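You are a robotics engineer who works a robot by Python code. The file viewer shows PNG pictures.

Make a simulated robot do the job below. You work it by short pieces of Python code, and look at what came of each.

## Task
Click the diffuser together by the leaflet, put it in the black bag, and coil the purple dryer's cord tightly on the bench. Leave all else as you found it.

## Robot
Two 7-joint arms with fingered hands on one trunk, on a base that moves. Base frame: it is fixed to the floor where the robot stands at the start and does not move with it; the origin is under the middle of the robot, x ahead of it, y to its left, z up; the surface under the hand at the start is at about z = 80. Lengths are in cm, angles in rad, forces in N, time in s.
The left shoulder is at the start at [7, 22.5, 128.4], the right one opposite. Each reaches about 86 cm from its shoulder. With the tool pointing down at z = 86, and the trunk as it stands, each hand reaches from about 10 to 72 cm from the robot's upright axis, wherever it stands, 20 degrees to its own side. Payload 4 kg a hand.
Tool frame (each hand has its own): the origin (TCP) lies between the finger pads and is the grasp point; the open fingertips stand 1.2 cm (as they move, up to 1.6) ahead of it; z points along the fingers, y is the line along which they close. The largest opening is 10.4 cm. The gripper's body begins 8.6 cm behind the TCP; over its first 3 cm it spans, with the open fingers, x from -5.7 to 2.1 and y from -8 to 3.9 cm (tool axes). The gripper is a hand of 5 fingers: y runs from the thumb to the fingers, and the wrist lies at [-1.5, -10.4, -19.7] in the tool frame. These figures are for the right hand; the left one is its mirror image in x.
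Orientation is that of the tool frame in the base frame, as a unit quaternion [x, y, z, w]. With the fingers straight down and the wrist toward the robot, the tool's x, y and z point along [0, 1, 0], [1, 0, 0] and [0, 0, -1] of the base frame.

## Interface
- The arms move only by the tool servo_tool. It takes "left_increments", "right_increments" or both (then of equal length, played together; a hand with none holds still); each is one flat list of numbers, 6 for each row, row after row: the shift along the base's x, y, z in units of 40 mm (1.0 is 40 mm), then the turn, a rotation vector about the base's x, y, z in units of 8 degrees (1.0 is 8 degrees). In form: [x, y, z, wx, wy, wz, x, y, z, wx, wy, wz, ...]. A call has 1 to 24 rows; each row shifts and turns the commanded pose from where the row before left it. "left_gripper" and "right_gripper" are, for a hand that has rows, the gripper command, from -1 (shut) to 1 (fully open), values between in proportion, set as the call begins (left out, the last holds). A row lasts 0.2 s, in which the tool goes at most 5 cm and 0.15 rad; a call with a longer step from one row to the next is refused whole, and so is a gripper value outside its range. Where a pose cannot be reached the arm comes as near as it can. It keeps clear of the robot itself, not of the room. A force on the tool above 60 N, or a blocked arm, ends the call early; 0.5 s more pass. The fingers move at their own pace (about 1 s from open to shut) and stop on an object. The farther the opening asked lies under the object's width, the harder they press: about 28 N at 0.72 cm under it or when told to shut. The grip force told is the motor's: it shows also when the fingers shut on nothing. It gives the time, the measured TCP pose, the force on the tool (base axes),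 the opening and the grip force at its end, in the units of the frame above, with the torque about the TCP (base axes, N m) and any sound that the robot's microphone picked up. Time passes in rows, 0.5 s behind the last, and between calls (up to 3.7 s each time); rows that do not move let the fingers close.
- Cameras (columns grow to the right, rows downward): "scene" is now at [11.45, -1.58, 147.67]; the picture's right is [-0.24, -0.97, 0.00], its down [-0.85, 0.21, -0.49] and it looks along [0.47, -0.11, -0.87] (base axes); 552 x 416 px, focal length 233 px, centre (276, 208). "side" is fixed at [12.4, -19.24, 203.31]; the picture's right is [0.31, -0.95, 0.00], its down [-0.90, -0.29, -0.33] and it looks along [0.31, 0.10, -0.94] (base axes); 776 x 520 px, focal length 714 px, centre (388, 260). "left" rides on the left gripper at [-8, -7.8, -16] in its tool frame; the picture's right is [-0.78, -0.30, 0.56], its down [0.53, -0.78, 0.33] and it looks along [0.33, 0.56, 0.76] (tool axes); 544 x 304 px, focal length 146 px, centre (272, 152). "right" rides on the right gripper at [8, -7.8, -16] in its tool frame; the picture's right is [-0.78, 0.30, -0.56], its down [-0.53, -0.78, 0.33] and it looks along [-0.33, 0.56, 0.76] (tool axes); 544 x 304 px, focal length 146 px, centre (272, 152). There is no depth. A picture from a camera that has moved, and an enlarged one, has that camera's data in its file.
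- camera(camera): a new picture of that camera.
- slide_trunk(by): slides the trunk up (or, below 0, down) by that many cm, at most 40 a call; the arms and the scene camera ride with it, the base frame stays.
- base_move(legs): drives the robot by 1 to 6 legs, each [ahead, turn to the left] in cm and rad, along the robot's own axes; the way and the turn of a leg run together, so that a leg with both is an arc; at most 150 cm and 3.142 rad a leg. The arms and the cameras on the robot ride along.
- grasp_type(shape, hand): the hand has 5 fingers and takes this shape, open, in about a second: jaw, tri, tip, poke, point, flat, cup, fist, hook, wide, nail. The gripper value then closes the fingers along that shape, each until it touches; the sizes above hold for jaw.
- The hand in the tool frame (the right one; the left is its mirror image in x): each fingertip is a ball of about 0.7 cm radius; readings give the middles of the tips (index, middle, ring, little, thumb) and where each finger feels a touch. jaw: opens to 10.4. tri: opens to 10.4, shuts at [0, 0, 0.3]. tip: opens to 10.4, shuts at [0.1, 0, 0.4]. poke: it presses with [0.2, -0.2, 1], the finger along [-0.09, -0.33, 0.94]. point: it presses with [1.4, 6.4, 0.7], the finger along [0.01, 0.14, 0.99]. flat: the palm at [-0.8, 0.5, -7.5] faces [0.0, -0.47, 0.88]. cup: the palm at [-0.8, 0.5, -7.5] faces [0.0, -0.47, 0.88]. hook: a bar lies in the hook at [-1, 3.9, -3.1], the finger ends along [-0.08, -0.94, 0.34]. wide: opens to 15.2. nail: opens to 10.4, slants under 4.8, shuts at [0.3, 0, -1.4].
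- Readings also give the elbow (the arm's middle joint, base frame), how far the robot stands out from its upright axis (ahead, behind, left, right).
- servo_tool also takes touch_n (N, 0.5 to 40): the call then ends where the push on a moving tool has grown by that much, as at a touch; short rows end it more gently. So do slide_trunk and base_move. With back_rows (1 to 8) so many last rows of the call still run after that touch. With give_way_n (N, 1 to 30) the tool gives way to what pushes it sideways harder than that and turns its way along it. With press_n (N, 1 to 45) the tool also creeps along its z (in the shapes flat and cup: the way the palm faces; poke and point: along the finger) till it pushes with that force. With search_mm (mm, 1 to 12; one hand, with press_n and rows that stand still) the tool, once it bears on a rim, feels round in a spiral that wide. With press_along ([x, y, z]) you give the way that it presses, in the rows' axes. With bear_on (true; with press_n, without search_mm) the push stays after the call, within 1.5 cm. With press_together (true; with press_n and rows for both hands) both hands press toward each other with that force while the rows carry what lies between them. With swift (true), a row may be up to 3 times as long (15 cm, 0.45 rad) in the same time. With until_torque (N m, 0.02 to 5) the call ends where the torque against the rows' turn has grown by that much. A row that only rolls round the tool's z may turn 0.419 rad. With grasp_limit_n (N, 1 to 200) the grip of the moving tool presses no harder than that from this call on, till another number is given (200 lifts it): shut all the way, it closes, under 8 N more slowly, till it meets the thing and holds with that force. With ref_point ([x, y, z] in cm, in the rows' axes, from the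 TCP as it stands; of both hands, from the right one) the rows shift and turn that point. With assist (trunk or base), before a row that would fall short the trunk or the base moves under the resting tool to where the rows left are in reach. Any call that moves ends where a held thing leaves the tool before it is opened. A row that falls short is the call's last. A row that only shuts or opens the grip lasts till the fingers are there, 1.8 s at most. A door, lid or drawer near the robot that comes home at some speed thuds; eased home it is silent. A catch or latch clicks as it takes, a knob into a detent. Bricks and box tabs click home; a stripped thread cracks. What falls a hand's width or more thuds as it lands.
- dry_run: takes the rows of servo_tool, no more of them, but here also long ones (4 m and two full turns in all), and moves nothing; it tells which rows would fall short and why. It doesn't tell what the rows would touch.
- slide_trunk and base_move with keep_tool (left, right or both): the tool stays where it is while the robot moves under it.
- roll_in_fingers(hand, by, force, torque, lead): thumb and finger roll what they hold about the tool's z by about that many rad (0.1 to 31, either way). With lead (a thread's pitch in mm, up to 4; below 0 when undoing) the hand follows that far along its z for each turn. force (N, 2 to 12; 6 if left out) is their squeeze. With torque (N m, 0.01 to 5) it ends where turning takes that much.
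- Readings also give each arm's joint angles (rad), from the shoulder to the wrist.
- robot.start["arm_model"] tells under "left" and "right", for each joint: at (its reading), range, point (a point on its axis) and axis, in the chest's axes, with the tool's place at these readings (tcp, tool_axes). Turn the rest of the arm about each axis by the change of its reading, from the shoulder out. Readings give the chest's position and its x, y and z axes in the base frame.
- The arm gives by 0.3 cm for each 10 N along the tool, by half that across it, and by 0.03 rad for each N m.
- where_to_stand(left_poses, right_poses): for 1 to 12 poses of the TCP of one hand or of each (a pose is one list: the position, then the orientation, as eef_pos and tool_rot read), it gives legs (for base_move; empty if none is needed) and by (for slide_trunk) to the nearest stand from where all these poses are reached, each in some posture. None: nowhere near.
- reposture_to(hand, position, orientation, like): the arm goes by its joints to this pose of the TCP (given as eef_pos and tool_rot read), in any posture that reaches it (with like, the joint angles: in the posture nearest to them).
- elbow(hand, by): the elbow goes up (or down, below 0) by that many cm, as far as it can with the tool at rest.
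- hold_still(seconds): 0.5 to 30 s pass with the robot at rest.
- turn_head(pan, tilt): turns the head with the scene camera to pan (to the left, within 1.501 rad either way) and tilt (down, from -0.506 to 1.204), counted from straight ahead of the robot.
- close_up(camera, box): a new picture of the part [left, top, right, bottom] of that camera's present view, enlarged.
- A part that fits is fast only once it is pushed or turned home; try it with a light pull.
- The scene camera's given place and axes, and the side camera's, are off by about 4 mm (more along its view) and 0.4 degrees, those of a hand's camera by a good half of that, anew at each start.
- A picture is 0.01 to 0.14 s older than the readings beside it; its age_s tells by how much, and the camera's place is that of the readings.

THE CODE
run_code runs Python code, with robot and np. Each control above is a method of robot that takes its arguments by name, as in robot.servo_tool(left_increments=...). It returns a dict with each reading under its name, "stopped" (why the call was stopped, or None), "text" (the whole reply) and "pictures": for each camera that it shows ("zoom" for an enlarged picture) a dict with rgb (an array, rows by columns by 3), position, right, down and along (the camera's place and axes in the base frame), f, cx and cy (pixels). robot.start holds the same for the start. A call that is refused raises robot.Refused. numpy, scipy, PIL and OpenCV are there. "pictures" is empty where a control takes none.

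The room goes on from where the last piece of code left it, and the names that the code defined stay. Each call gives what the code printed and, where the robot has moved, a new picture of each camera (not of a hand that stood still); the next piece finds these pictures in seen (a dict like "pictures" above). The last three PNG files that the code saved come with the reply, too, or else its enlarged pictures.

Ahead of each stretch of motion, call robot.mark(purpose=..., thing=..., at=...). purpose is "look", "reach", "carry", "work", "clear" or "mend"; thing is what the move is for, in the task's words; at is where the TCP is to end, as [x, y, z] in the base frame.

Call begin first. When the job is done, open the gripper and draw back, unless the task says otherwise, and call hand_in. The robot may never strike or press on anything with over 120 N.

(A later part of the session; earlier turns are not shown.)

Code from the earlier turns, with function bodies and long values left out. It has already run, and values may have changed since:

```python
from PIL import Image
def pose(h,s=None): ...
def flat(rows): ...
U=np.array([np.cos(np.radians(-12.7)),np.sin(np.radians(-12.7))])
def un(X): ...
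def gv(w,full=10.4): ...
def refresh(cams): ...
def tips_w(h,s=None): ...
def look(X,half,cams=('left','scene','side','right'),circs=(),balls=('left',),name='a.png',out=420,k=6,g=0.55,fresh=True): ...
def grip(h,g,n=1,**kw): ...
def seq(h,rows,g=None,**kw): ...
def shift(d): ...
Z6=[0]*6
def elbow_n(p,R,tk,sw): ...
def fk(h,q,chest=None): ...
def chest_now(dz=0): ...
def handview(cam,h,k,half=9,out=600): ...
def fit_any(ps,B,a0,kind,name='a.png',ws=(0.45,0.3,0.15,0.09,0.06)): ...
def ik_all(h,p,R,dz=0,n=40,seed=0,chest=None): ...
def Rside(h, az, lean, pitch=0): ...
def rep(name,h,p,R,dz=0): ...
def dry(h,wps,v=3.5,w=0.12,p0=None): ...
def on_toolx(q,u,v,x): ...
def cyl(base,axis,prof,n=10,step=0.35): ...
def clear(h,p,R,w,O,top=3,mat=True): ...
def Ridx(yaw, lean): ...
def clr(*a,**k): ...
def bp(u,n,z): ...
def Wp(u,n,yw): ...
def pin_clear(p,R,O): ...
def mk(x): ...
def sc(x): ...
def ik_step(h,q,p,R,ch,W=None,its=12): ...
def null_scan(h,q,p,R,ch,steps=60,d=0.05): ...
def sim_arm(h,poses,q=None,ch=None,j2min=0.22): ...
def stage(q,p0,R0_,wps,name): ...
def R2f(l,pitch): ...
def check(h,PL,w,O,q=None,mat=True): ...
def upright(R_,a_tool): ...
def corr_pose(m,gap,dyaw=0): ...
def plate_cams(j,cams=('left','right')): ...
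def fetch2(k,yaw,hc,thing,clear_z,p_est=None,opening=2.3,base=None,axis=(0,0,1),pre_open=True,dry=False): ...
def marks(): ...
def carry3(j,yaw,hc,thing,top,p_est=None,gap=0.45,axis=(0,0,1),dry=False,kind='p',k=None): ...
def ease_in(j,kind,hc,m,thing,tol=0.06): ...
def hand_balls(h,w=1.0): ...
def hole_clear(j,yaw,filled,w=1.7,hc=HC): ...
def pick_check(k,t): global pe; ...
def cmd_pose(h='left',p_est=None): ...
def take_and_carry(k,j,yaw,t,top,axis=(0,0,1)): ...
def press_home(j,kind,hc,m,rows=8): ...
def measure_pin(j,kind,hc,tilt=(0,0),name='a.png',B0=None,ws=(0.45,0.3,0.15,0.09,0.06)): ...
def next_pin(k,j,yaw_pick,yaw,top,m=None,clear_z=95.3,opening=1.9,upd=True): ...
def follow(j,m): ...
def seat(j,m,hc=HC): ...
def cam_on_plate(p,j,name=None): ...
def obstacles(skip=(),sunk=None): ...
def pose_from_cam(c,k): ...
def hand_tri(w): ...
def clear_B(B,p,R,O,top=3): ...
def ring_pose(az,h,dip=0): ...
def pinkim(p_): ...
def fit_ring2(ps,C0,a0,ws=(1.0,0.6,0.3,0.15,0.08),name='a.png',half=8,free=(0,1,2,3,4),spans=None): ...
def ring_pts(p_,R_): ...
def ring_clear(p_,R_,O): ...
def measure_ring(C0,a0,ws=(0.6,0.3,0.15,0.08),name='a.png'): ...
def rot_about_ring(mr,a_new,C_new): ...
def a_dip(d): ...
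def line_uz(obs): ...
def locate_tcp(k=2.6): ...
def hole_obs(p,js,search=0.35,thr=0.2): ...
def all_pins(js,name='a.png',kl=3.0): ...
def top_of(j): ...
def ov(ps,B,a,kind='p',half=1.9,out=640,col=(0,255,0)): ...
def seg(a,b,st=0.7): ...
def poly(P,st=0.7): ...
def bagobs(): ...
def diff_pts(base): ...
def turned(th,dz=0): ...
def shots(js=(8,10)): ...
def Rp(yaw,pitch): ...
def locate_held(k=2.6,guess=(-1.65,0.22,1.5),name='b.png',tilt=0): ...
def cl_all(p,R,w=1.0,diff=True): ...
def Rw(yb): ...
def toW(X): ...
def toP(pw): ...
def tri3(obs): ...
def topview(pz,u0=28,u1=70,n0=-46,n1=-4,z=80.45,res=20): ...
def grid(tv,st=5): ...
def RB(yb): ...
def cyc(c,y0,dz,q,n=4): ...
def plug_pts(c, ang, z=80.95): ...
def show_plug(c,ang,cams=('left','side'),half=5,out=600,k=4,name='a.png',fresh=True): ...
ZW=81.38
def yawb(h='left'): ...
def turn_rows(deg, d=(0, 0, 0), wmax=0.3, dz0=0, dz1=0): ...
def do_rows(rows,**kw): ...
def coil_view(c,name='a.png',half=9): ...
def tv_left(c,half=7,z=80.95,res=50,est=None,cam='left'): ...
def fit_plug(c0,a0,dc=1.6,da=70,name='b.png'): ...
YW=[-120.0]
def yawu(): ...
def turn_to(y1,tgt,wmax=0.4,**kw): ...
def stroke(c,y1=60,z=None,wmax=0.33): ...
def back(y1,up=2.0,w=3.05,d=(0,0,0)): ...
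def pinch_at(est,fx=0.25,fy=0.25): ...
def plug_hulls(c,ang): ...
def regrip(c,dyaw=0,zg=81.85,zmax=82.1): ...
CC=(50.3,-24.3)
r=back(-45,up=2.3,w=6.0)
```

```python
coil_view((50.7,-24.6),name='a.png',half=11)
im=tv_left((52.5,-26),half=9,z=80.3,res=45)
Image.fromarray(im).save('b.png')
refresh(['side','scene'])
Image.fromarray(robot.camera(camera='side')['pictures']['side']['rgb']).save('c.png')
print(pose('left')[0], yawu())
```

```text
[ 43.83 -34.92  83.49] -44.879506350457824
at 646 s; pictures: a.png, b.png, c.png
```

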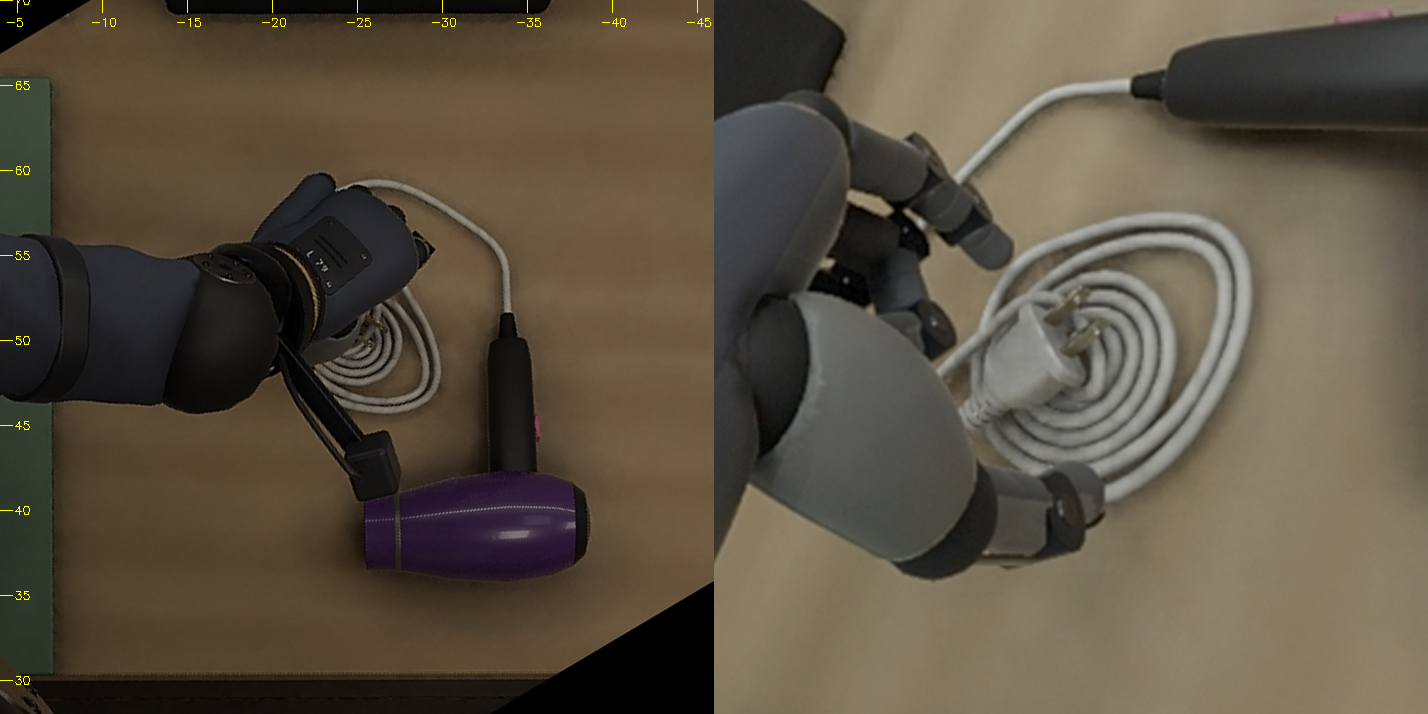

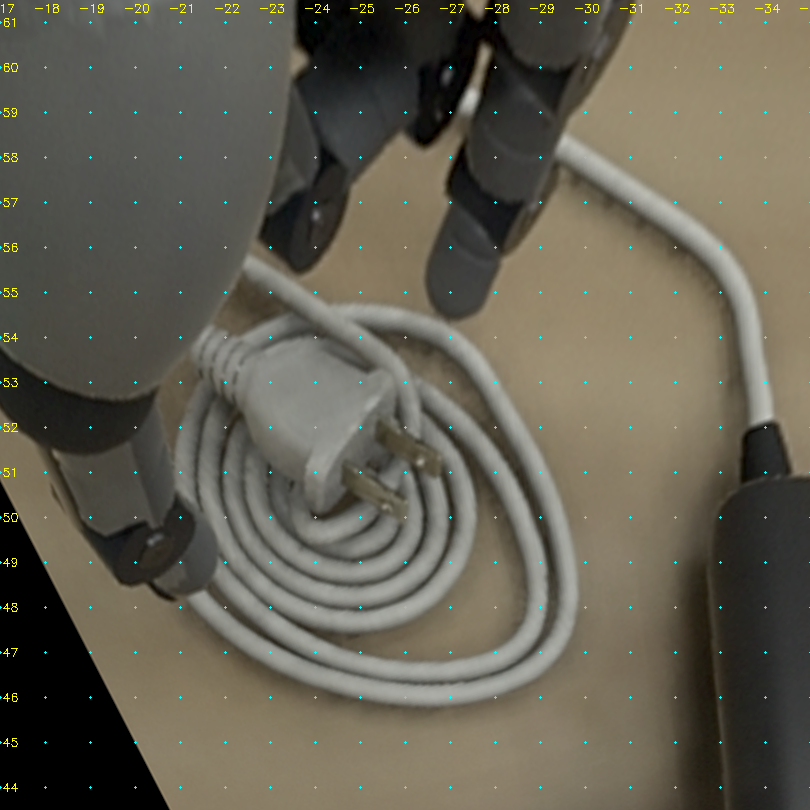

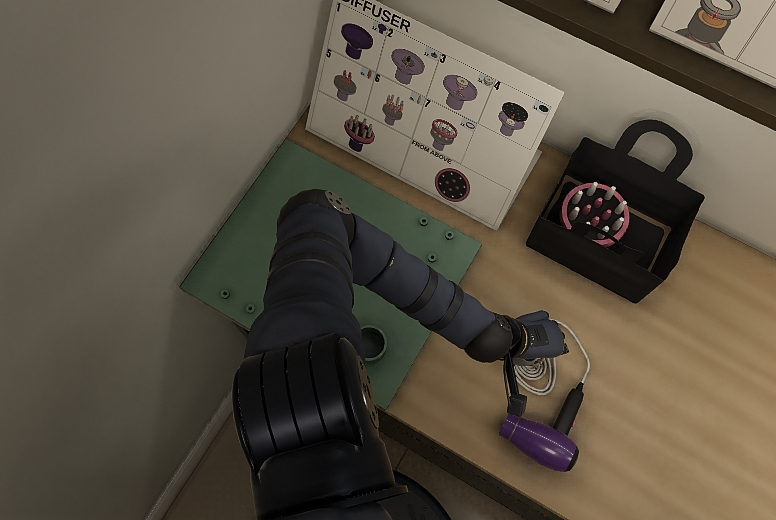

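```python
refresh(['scene','right','side','left'])
a=tv_left((52.5,-25),half=9,z=80.3,res=40,cam='scene')
b=tv_left((52.5,-25),half=9,z=80.3,res=40,cam='side')
Image.fromarray(np.hstack([a,b])).save('a.png')
Z=look(bp(51,-24,80.5),9,cams=('right','scene'),name='b.png',out=700)
for y in (-45,-20,0,10):
    for c in ((50.8,-24.3),(55.2,-27)):
        print(y,c,cl_all(bp(*c,81.2),RB(y),w=9.5,diff=False))
T=tips_w('left'); print([np.round(un(t),2) for t in T])
print(ZW)
```

```text
-45 (50.8, -24.3) {'bagwall': 13.0, 'hfront': 14.0, 'hback': 30.3, 'leaflet': 20.0, 'shelf': 38.8}
-45 (55.2, -27) {'bagwall': 8.6, 'hfront': 10.3, 'hback': 26.2, 'leaflet': 19.3, 'shelf': 36.6}
-20 (50.8, -24.3) {'bagwall': 13.0, 'hfront': 15.0, 'hback': 31.5, 'leaflet': 19.7, 'shelf': 40.4}
-20 (55.2, -27) {'bagwall': 8.6, 'hfront': 11.0, 'hback': 27.2, 'leaflet': 18.7, 'shelf': 38.0}
0 (50.8, -24.3) {'bagwall': 12.6, 'hfront': 15.8, 'hback': 31.5, 'leaflet': 20.1, 'shelf': 41.0}
0 (55.2, -27) {'bagwall': 8.2, 'hfront': 11.5, 'hback': 27.2, 'leaflet': 18.8, 'shelf': 38.6}
10 (50.8, -24.3) {'bagwall': 12.6, 'hfront': 15.7, 'hback': 31.4, 'leaflet': 19.4, 'shelf': 41.1}
10 (55.2, -27) {'bagwall': 8.2, 'hfront': 11.4, 'hback': 27.2, 'leaflet': 19.1, 'shelf': 38.7}
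[array([ 52.96, -26.96,  83.07]), array([ 50.72, -23.58,  88.16]), array([ 51.77, -22.23,  88.96]), array([ 52.46, -21.38,  89.75]), array([ 47.73, -21.73,  83.19])]
81.38
at 646 s; pictures: a.png, b.png
```

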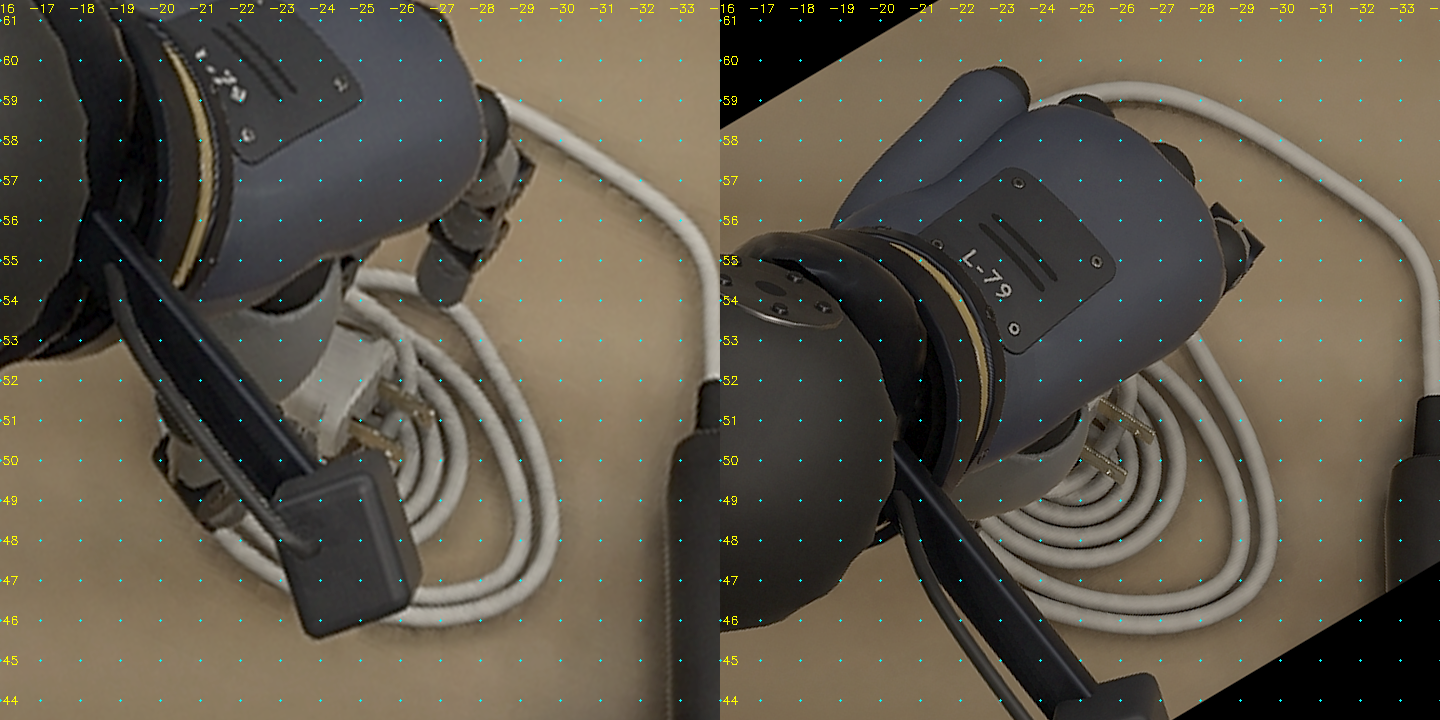

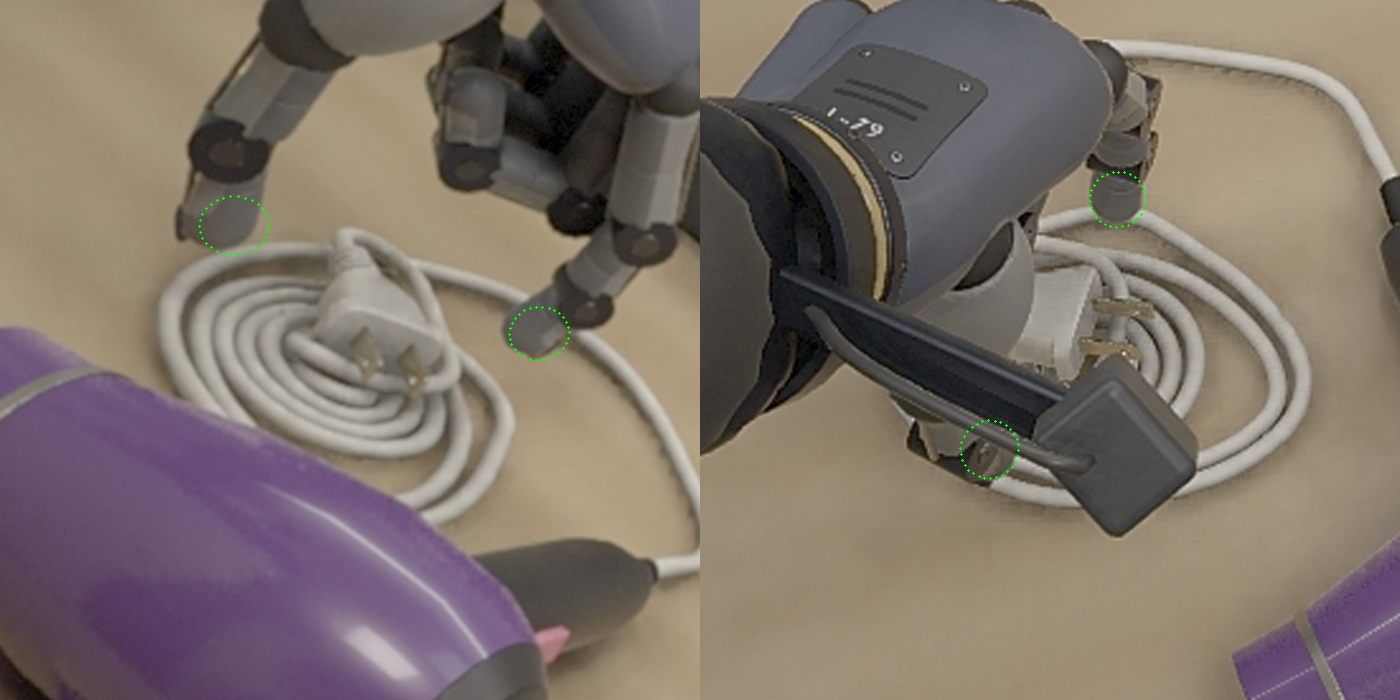

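```python
from scipy.spatial import ConvexHull
c0=np.array([51.0,-24.3])
egg=np.array([(49.3,-21.5),(50.7,-21.2),(52.3,-21.5),(53.6,-22.4),(54.4,-23.5),(54.6,-25),(54.2,-26.6),(53.3,-27.6),(52,-28.4),(50.5,-29.2),(49,-29.6),(47.7,-29.5),(46.7,-28.7),(46.1,-27.2),(46.1,-25.5),(46.6,-23.8),(47.5,-22.2)])
arc=np.array([(51.8,-33.8),(55,-33.5),(56.5,-32.3),(58.3,-29.5),(59.2,-27),(59.2,-25),(58.3,-23.2),(55.3,-21.3),(52,-20.5),(49.7,-20.5),(48.4,-21.2)])
L0=np.linalg.norm(np.diff(arc,axis=0),axis=1).sum(); print('arc',L0)
def taut(c,dy):
    a=np.radians(dy); Rm=np.array([[np.cos(a),-np.sin(a)],[np.sin(a),np.cos(a)]])
    P=[];th=np.linspace(0,2*np.pi,24,endpoint=False); circ=np.c_[np.cos(th),np.sin(th)]
    for e in egg: P+=list(e+0.55*circ)
    idx=c0+4.4*np.array([np.cos(np.radians(-45)),np.sin(np.radians(-45))]); P+=list(idx+0.9*circ)
    P=(np.array(P)-c0)@Rm.T+c; T=(arc[-1]-c0)@Rm.T+c
    A=np.vstack([P,arc[0]]); H=A[ConvexHull(A).vertices]
    i0=np.argmin(np.linalg.norm(H-arc[0],axis=1)); H=np.roll(H,-i0,axis=0)
    j=np.argmin(np.linalg.norm(H-T,axis=1))
    return np.linalg.norm(np.diff(H[:j+1],axis=0),axis=1).sum(), P[:,1].min()
for c in ((54,-26.2),(54.6,-26.4),(55.2,-27),(54.2,-26.9)):
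    print(c,[(dy,)+tuple(np.round(taut(np.array(c),dy),1)) for dy in (25,35,45,55)])
```

```text
arc 25.85628348971945
(54, -26.2) [(25, np.float64(21.0), np.float64(-32.9)), (35, np.float64(22.1), np.float64(-32.9)), (45, np.float64(23.2), np.float64(-32.9)), (55, np.float64(24.4), np.float64(-32.8))]
(54.6, -26.4) [(25, np.float64(21.5), np.float64(-33.1)), (35, np.float64(22.6), np.float64(-33.1)), (45, np.float64(23.7), np.float64(-33.1)), (55, np.float64(24.9), np.float64(-33.0))]
(55.2, -27) [(25, np.float64(21.9), np.float64(-33.7)), (35, np.float64(23.1), np.float64(-33.7)), (45, np.float64(24.3), np.float64(-33.7)), (55, np.float64(25.4), np.float64(-33.6))]
(54.2, -26.9) [(25, np.float64(20.9), np.float64(-33.6)), (35, np.float64(22.1), np.float64(-33.6)), (45, np.float64(23.3), np.float64(-33.6)), (55, np.float64(24.4), np.float64(-33.5))]
at 646 s; pictures: none, as the robot has not moved
```

```python
tgt=bp(51.0,-24.3,81.2)
robot.mark(purpose='reach',thing="coil of the dryer's cord",at=list(map(float,tgt)))
p,R=pose('left'); d=tgt-p
rows=[shift([d[0]*0.5,d[1]*0.5,-0.05]),shift([d[0]*0.5,d[1]*0.5,-0.15]),shift([0,0,-0.3]),shift([0,0,-0.6]),shift([0,0,-0.6]),shift([0,0,d[2]+1.7+0.2]),shift([0,0,-0.2])]
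r=seq('left',rows,g=gv(9.8),touch_n=3.0,quiet=True)
print(r['stopped'],un(pose('left')[0]),r['left_gripper_width'],r.get('left_touch'),r.get('left_force'))
print([np.round(un(t),2) for t in tips_w('left')])
a=tv_left((51.5,-25),half=8,z=80.3,res=45)
Image.fromarray(a).save('a.png')
Z=look(bp(51,-24,80.5),8,cams=('right','scene'),name='b.png',out=600)
```

```text
None [ 50.88 -24.24  81.15] 9.47 None None
[array([ 54.73, -28.01,  80.69]), array([ 51.18, -23.39,  85.82]), array([ 52.23, -22.03,  86.61]), array([ 52.92, -21.18,  87.4 ]), array([ 46.84, -20.21,  81.04])]
at 648 s; pictures: scene, left, side, a.png, b.png
```

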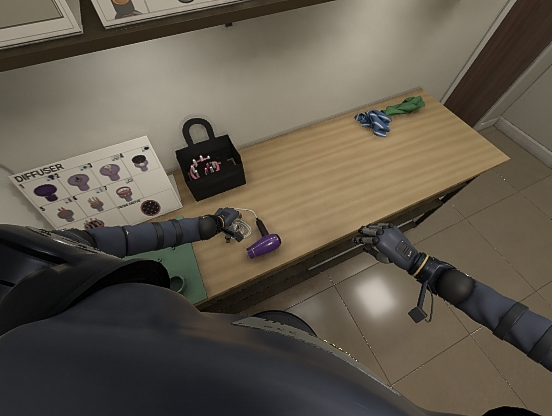

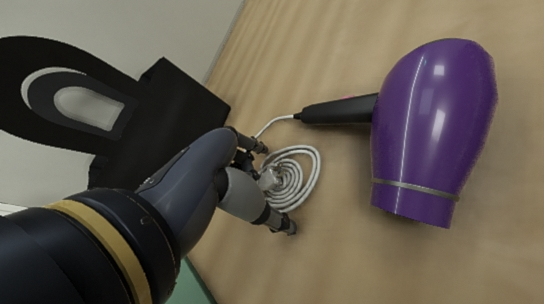

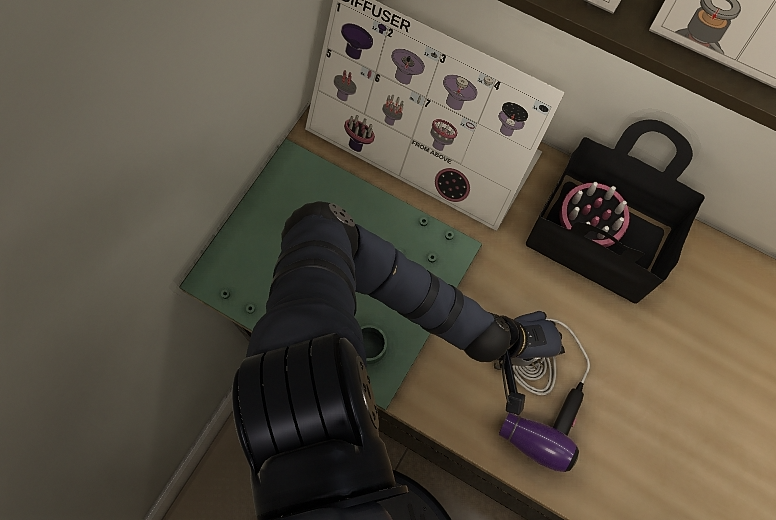

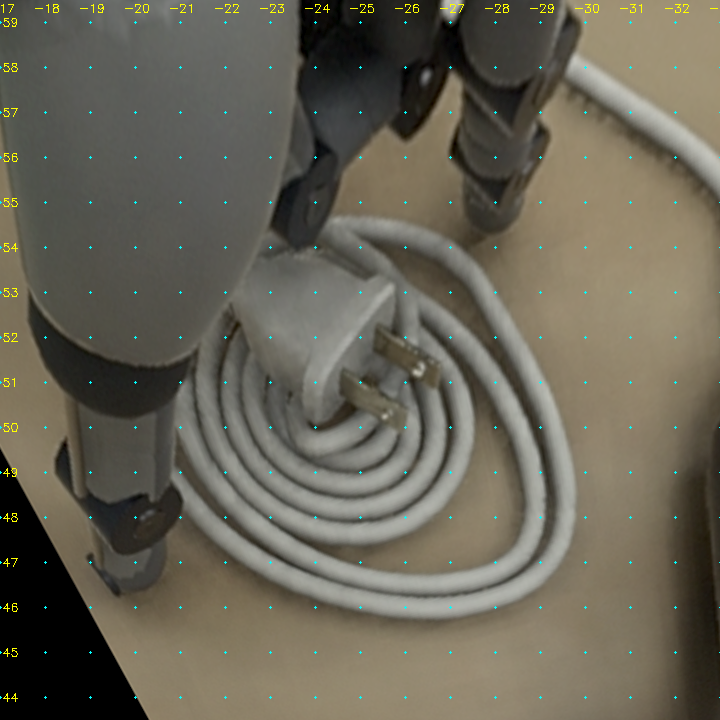

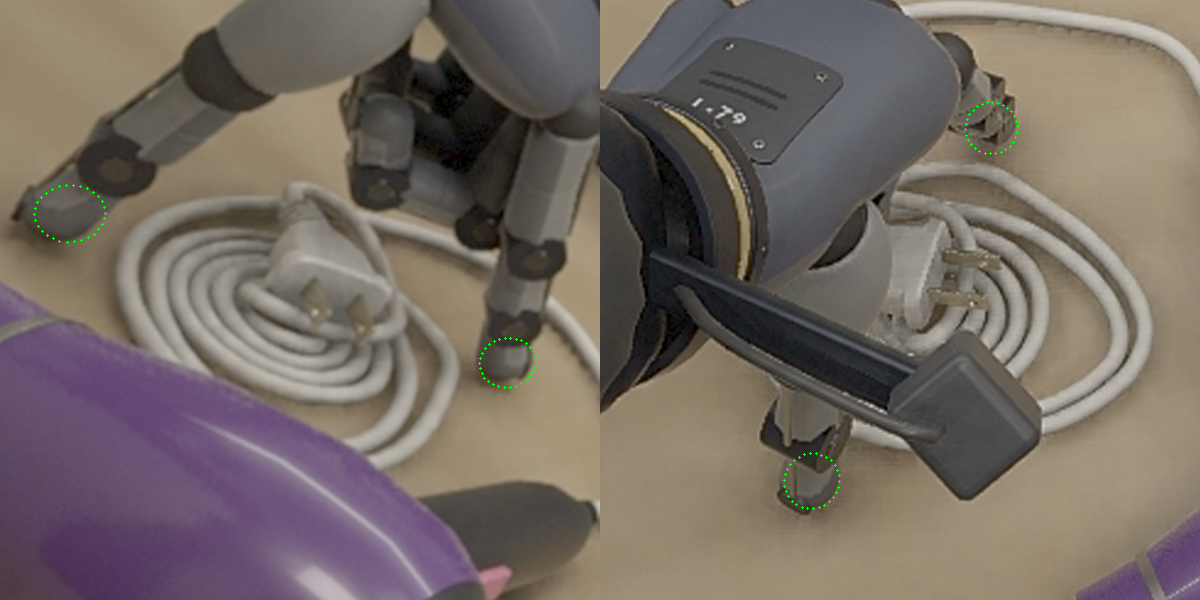

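```python
r=grip('left',gv(6.6),n=2,grasp_limit_n=2.6,quiet=True)
print(r['stopped'],un(pose('left')[0]),r['left_gripper_width'],r.get('left_touch'),r.get('left_mean force'))
print(r['text'][:900])
print([np.round(un(t),2) for t in tips_w('left')])
a=tv_left((51.5,-25),half=8,z=80.3,res=45)
Image.fromarray(a).save('a.png')
Z=look(bp(51,-24,80.5),8,cams=('right','scene'),name='b.png',out=600)
```

```text
None [ 50.88 -24.24  81.17] 6.41 None [-0.1, 0.19, -0.09]
time_s: 649.4
left_eef_pos: [44.31, -34.83, 81.17]
left_tool_rot: [0.96, 0.279, -0.001, -0.002]
left_wrist_force: [0.2, -0.3, -0.5]
left_mean force: [-0.1, 0.19, -0.09]
left_moment: [0.01, -0.02, -0.01]
left_gripper_width: 6.41
left_finger_force: 0.3
left_shape: tip
left_fingertips: [[-0.05, 3.9, 0.46], [0.83, -0.44, -5.16], [2.53, -0.59, -5.88], [3.71, -0.79, -6.49], [0.01, -3.98, 0.27]]
left_joint angles: [0.131, 0.836, -0.969, 1.464, -0.075, -0.518, 1.246]
left_elbow: [40.34, -1.49, 120.71]
right_eef_pos: [9.62, -55.36, 105.99]
right_tool_rot: [0.593, 0.711, 0.29, 0.243]
right_wrist_force: [-0.4, -0.9, 0.0]
right_mean force: [-0.19, -0.22, 0.12]
right_moment: [-0.01, 0.01, 0.0]
right_gripper_width: 0.0
right_finger_force: 0.1
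right_shape: poke
right_fingertips: [[0.14, 0.14, 0.28], [-0.88, -0.35, -4.68], [-2.53, -0.7, -5.4], [-3.62, -0.84, -6.04], [0.61, -0.29, -4.11]]
right_joint ang
[array([ 53.61, -27.02,  80.69]), array([ 51.18, -23.35,  86.33]), array([ 52.27, -22.04,  87.05]), array([ 52.97, -21.07,  87.66]), array([ 48.07, -21.42,  80.92])]
at 649 s; pictures: scene, left, side, a.png, b.png
```

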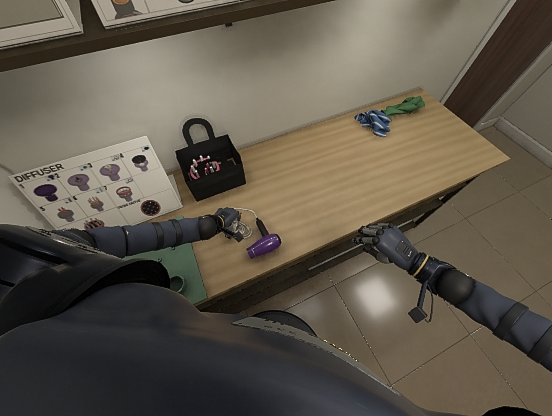

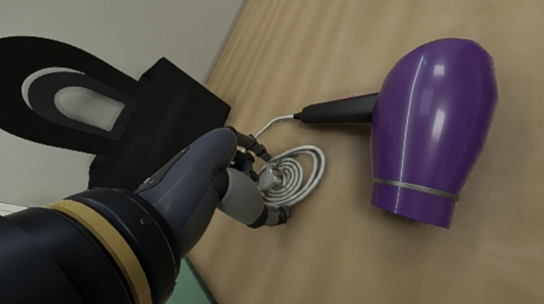

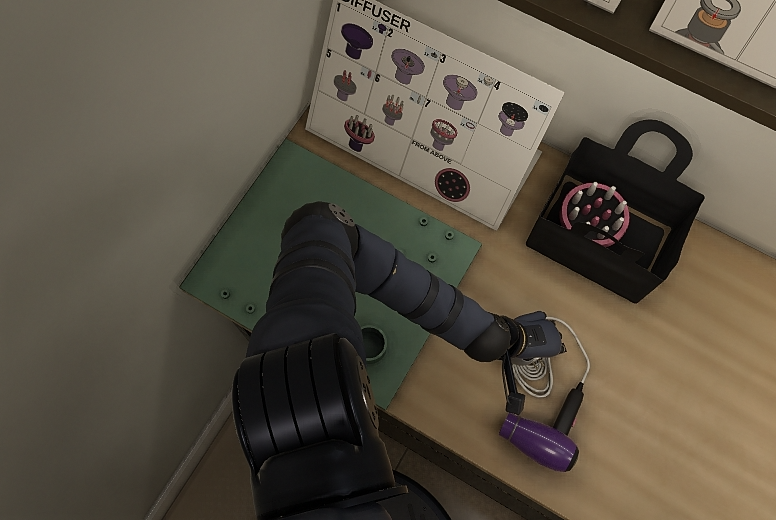

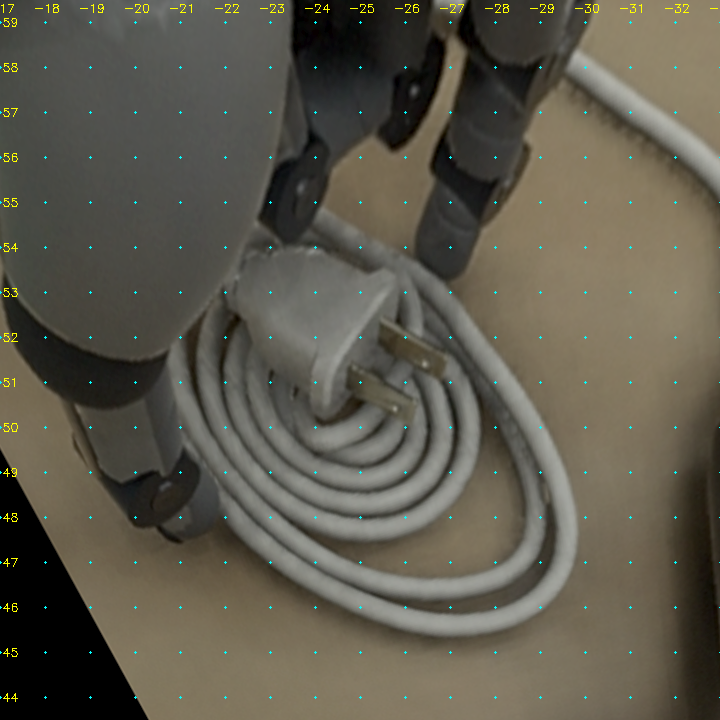

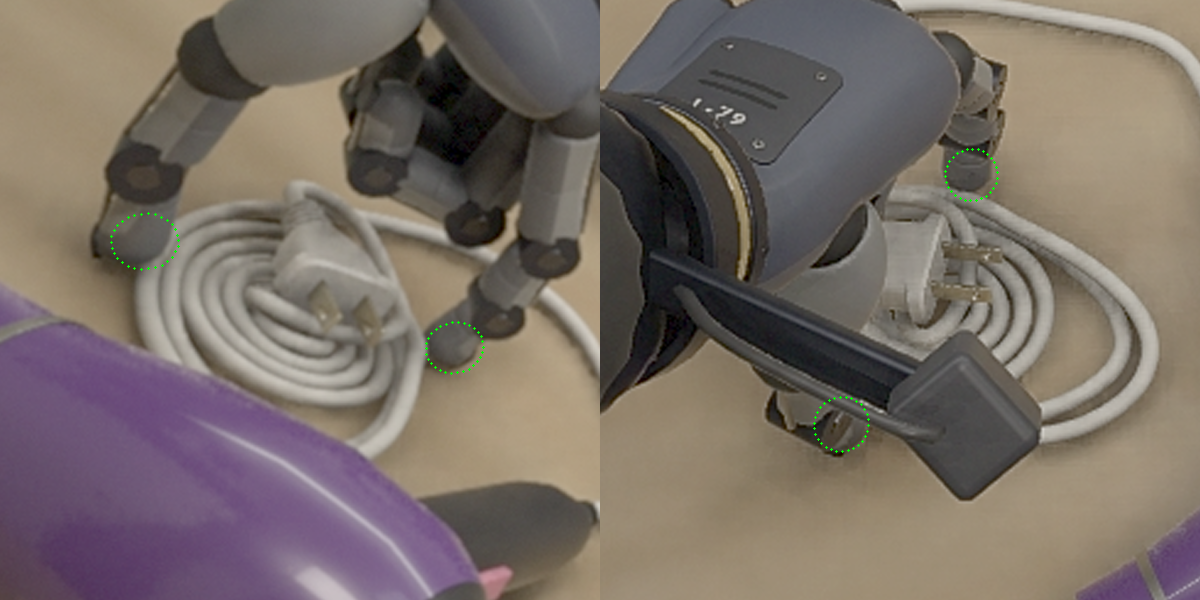

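```python
r=grip('left',gv(5.6),n=2,grasp_limit_n=2.6,quiet=True)
print(r['stopped'],un(pose('left')[0]),r['left_gripper_width'],r['left_finger_force'],r.get('left_touch'),r.get('left_mean force'))
print([np.round(un(t),2) for t in tips_w('left')])
a=tv_left((51.5,-25),half=8,z=80.3,res=45)
Image.fromarray(a).save('a.png')
Z=look(bp(51,-24,80.5),8,cams=('right','scene'),name='b.png',out=600)
```

```text
None [ 50.89 -24.23  81.19] 6.08 2.6 None [-0.16, 0.2, 0.66]
[array([ 53.61, -26.93,  80.8 ]), array([ 51.19, -23.35,  86.35]), array([ 52.27, -22.03,  87.15]), array([ 52.83, -21.14,  87.7 ]), array([ 48.18, -21.38,  80.96])]
at 650 s; pictures: scene, left, side, a.png, b.png
```

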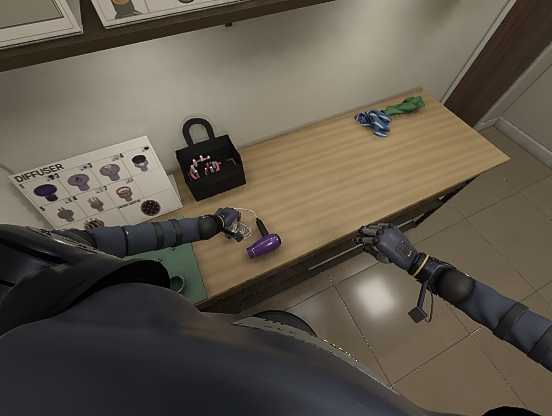

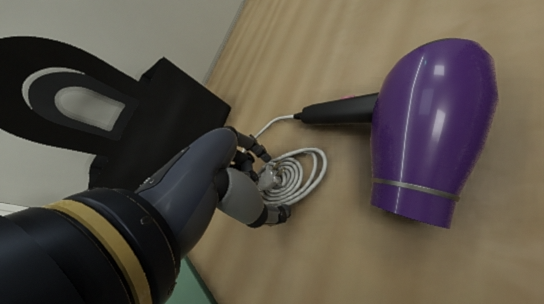

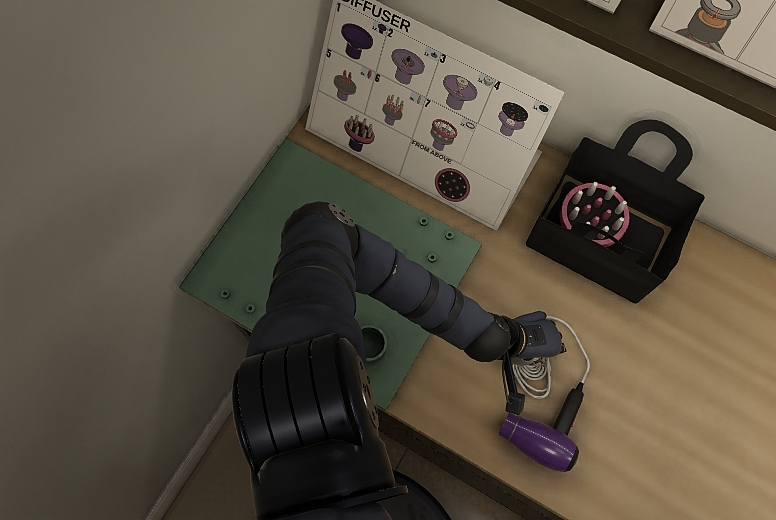

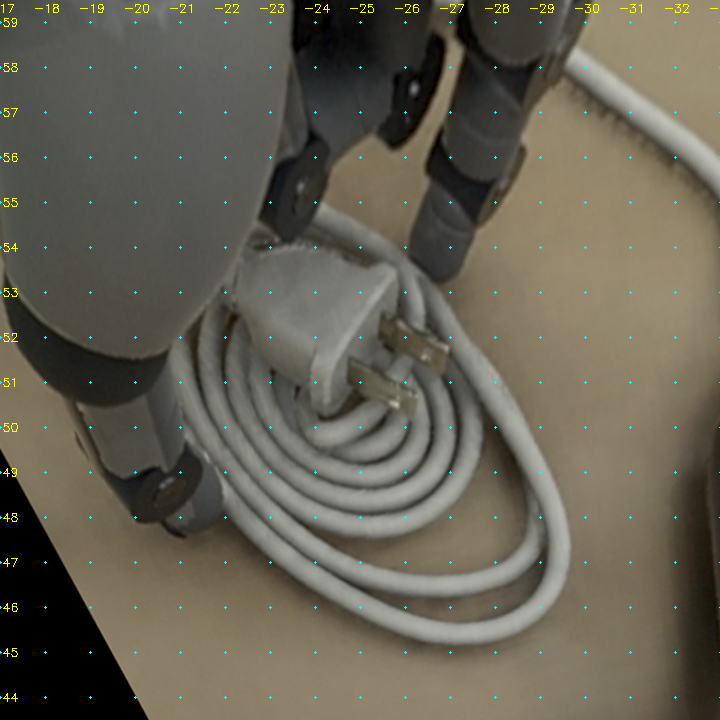

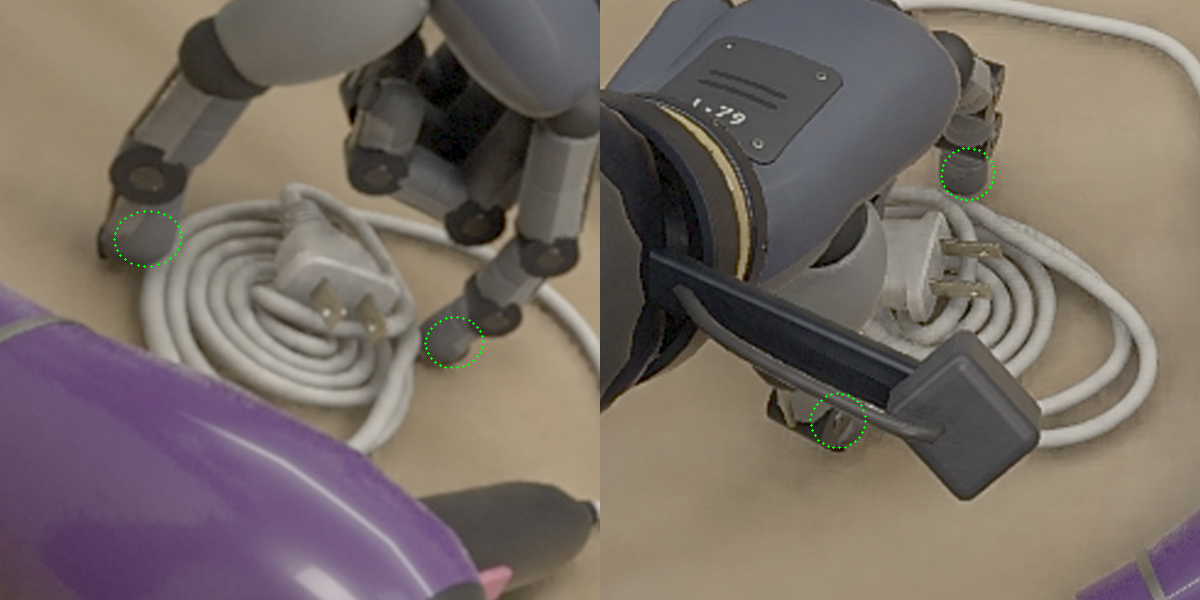

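```python
z=81.2
robot.mark(purpose='work',thing="coil the dryer's cord",at=list(map(float,bp(54.8,-26.3,z))))
p,R=pose('left'); u0,n0,_=un(p)
N=10; rows=[]; prev=p.copy(); ts=np.linspace(0,1,N+1); s=3*ts**2-2*ts**3; s=0.5*s+0.5*ts
for k in range(1,N+1):
    t=s[k]; q=bp(u0+(54.8-u0)*(t+0.35*t*(1-t)), n0+(-26.3-n0)*(t-0.5*t*(1-t)), z)
    d=q-prev; prev=q
    rows.append(list(d/4)+[0,0,50*(s[k]-s[k-1])/8])
print(robot.dry_run(left_increments=flat(rows))['text'][:300])
r=seq('left',rows,touch_n=4.0,quiet=True)
YW[0]=yawu()
print(r['stopped'],un(pose('left')[0]),yawu(),r['left_gripper_width'],r['left_finger_force'],r.get('left_wrist_force'))
a=tv_left((54.5,-27),half=9,z=80.3,res=42)
b=tv_left((54.5,-27),half=9,z=80.3,res=42,cam='side')
Image.fromarray(np.hstack([a,b])).save('a.png')
Z=look(bp(54.5,-27,80.5),9,cams=('right','scene'),name='b.png',out=600)
```

```text
Traceback (most recent call last):
  File "code282", line 9, in <module>
    print(robot.dry_run(left_increments=flat(rows))['text'][:300])
          ~~~~~~~~~~~~~^^^^^^^^^^^^^^^^^^^^^^^^^^^^
Refused: -59.34862894315244 is not a number from -37.5 to 37.5
at 650 s; pictures: none, as the robot has not moved
```

```python
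print(rows[:2]); print(bp(50.89,-24.23,81.19), pose('left')[0])
```

```text
[[np.float64(-59.34862894315244), np.float64(-54.869444840473534), np.float64(0.002500000000001279), 0, 0, np.float64(0.4)], [np.float64(-0.16944848582604521), np.float64(-0.3003924295475855), np.float64(0.0), 0, 0, np.float64(0.5500000000000002)]]
[-192.66 -253.49   81.19] [ 44.32 -34.83  81.19]
at 650 s; pictures: none, as the robot has not moved
```

```python
N=np.array([-U[1],U[0]]); print(U,N,un(pose('left')[0]))
assert np.allclose(un(pose('left')[0])[:2],[50.89,-24.23],atol=0.05)
z_=81.2
robot.mark(purpose='work',thing="coil the dryer's cord",at=list(map(float,bp(54.8,-26.3,z_))))
p,R=pose('left'); ua,na,_=un(p)
nr=10; rows=[]; prev=p.copy(); ts_=np.linspace(0,1,nr+1); s_=0.5*(3*ts_**2-2*ts_**3)+0.5*ts_
for k in range(1,nr+1):
    t=s_[k]; q=bp(ua+(54.8-ua)*(t+0.35*t*(1-t)), na+(-26.3-na)*(t-0.5*t*(1-t)), z_)
    d=q-prev; prev=q
    rows.append(list(d/4)+[0,0,50*(s_[k]-s_[k-1])/8])
print(np.round(rows,2))
dr=robot.dry_run(left_increments=flat(rows))['text']; print(dr[:300])
```

```text
[ 0.98 -0.22] [0.22 0.98] [ 50.89 -24.23  81.19]
[[ 0.08 -0.04  0.    0.    0.    0.4 ]
 [ 0.1  -0.05  0.    0.    0.    0.55]
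 [ 0.11 -0.07  0.    0.    0.    0.66]
 [ 0.12 -0.08  0.    0.    0.    0.74]
 [ 0.11 -0.09  0.    0.    0.    0.77]
 [ 0.1  -0.09  0.    0.    0.    0.78]
 [ 0.08 -0.09  0.    0.    0.    0.74]
 [ 0.06 -0.09  0.    0.    0.    0.66]
 [ 0.05 -0.08  0.    0.    0.    0.55]
 [ 0.03 -0.06  0.    0.    0.    0.4 ]]
every row is in reach
left fingertips at the last pose, as now bent (base frame): [[51.5, -38.2, 80.8], [47.5, -36.9, 86.4], [47.5, -35.2, 87.2], [47.4, -34.1, 87.7], [43.9, -37.1, 80.9]]
at 650 s; pictures: scene, side
```

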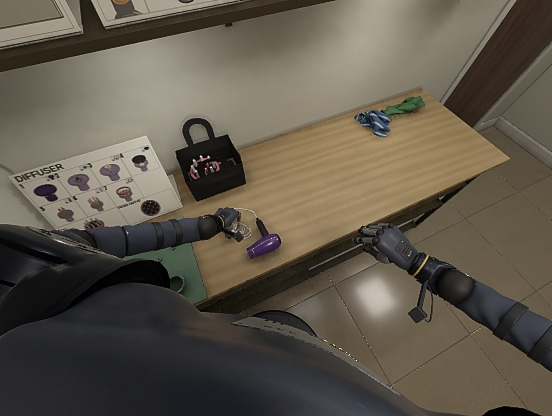

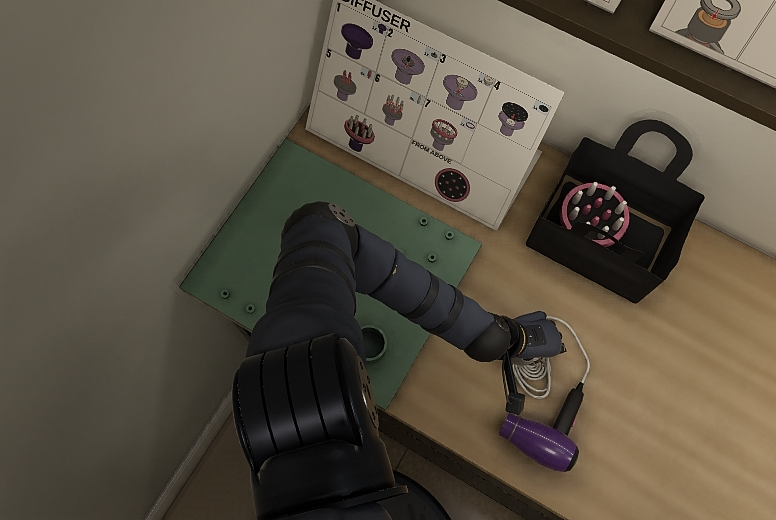

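```python
r=seq('left',rows,touch_n=4.0,quiet=True)
YW[0]=5; 
print(r['stopped'],un(pose('left')[0]),yawu(),r['left_gripper_width'],r['left_finger_force'],r.get('left_wrist_force'))
a=tv_left((54.5,-27),half=9,z=80.3,res=42)
b=tv_left((54.5,-27),half=9,z=80.3,res=42,cam='side')
Image.fromarray(np.hstack([a,b])).save('a.png')
Z=look(bp(54.5,-27,80.5),9,cams=('right','scene'),name='b.png',out=600)
```

```text
None [ 54.86 -26.31  81.29] 5.168098548476554 5.63 1.4 [-0.4, 1.0, 2.7]
at 653 s; pictures: scene, left, side, a.png, b.png
```

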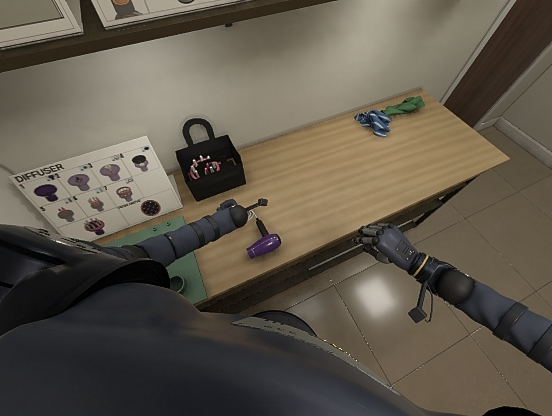

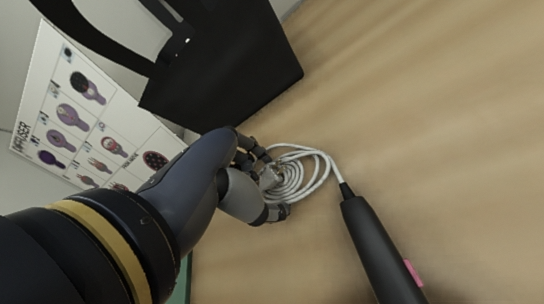

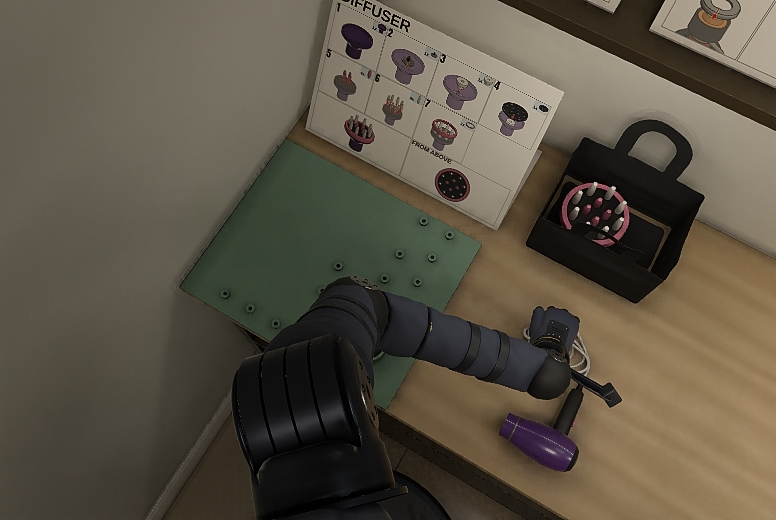

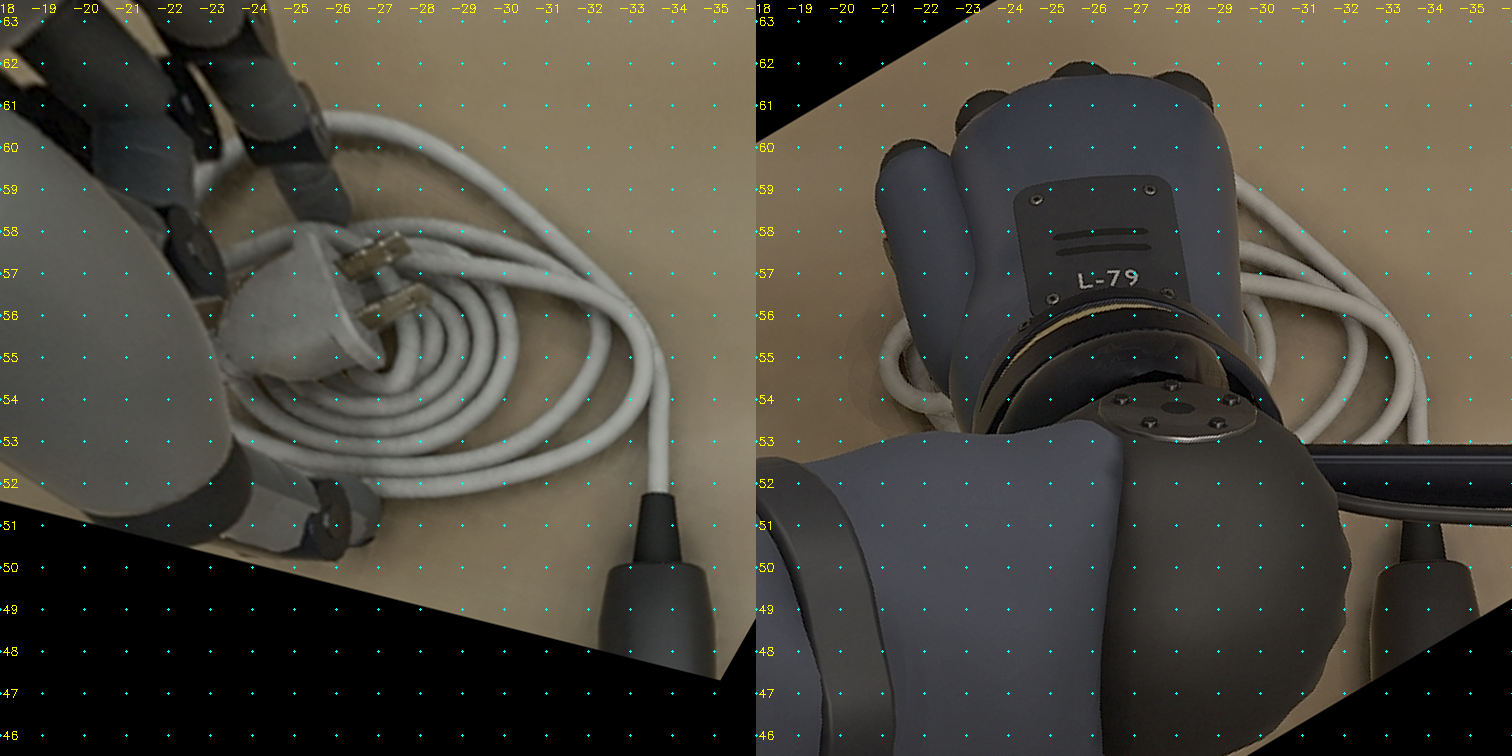

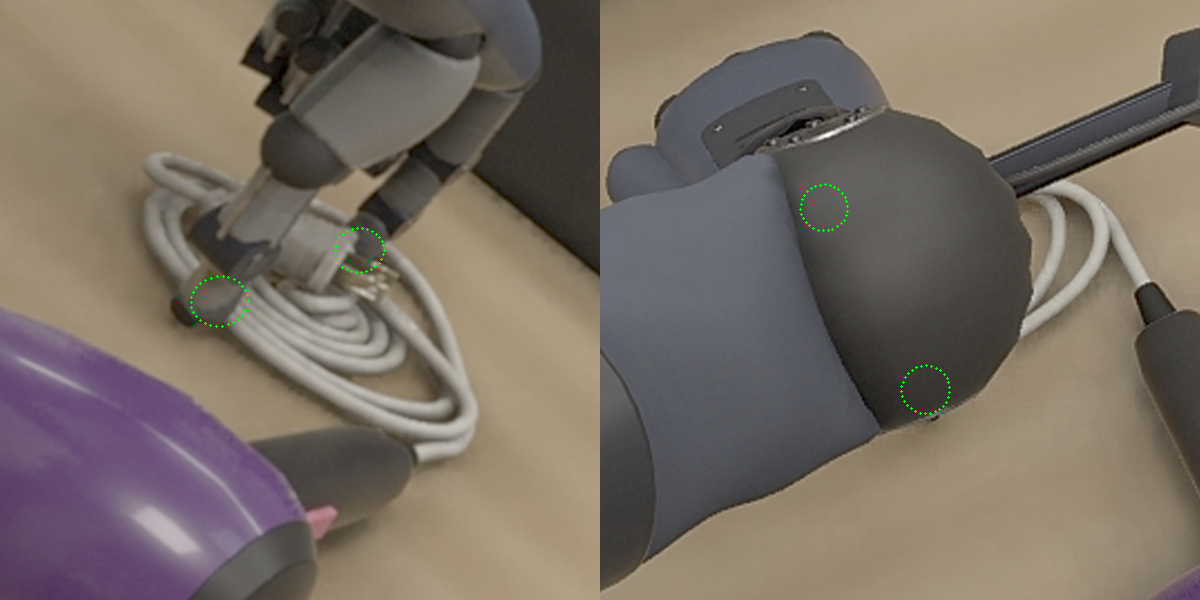

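```python
p,R=pose('left')
robot.mark(purpose='clear',thing="coil of the dryer's cord",at=list(map(float,p+np.array([0,0,6.0]))))
rows=[Z6,Z6,shift([0,0,0.5]),shift([0,0,0.9]),shift([0,0,1.4]),shift([0,0,1.8]),shift([0,0,1.4])]
r=seq('left',rows,g=gv(6.9),quiet=True)
print(r['stopped'],un(pose('left')[0]),yawu(),r['left_gripper_width'],r['left_finger_force'],r.get('left_wrist_force'))
a=tv_left((55,-27),half=9,z=80.3,res=42)
b=tv_left((55,-27),half=9,z=80.3,res=42,cam='side')
Image.fromarray(np.hstack([a,b])).save('a.png')
Z=look(bp(54.5,-27,81.5),9,cams=('right','left'),name='b.png',out=600)
```

```text
None [ 54.96 -26.18  87.24] 5.006163116910859 7.05 0.0 [0.2, 0.3, -0.5]
at 655 s; pictures: scene, left, side, a.png, b.png
```

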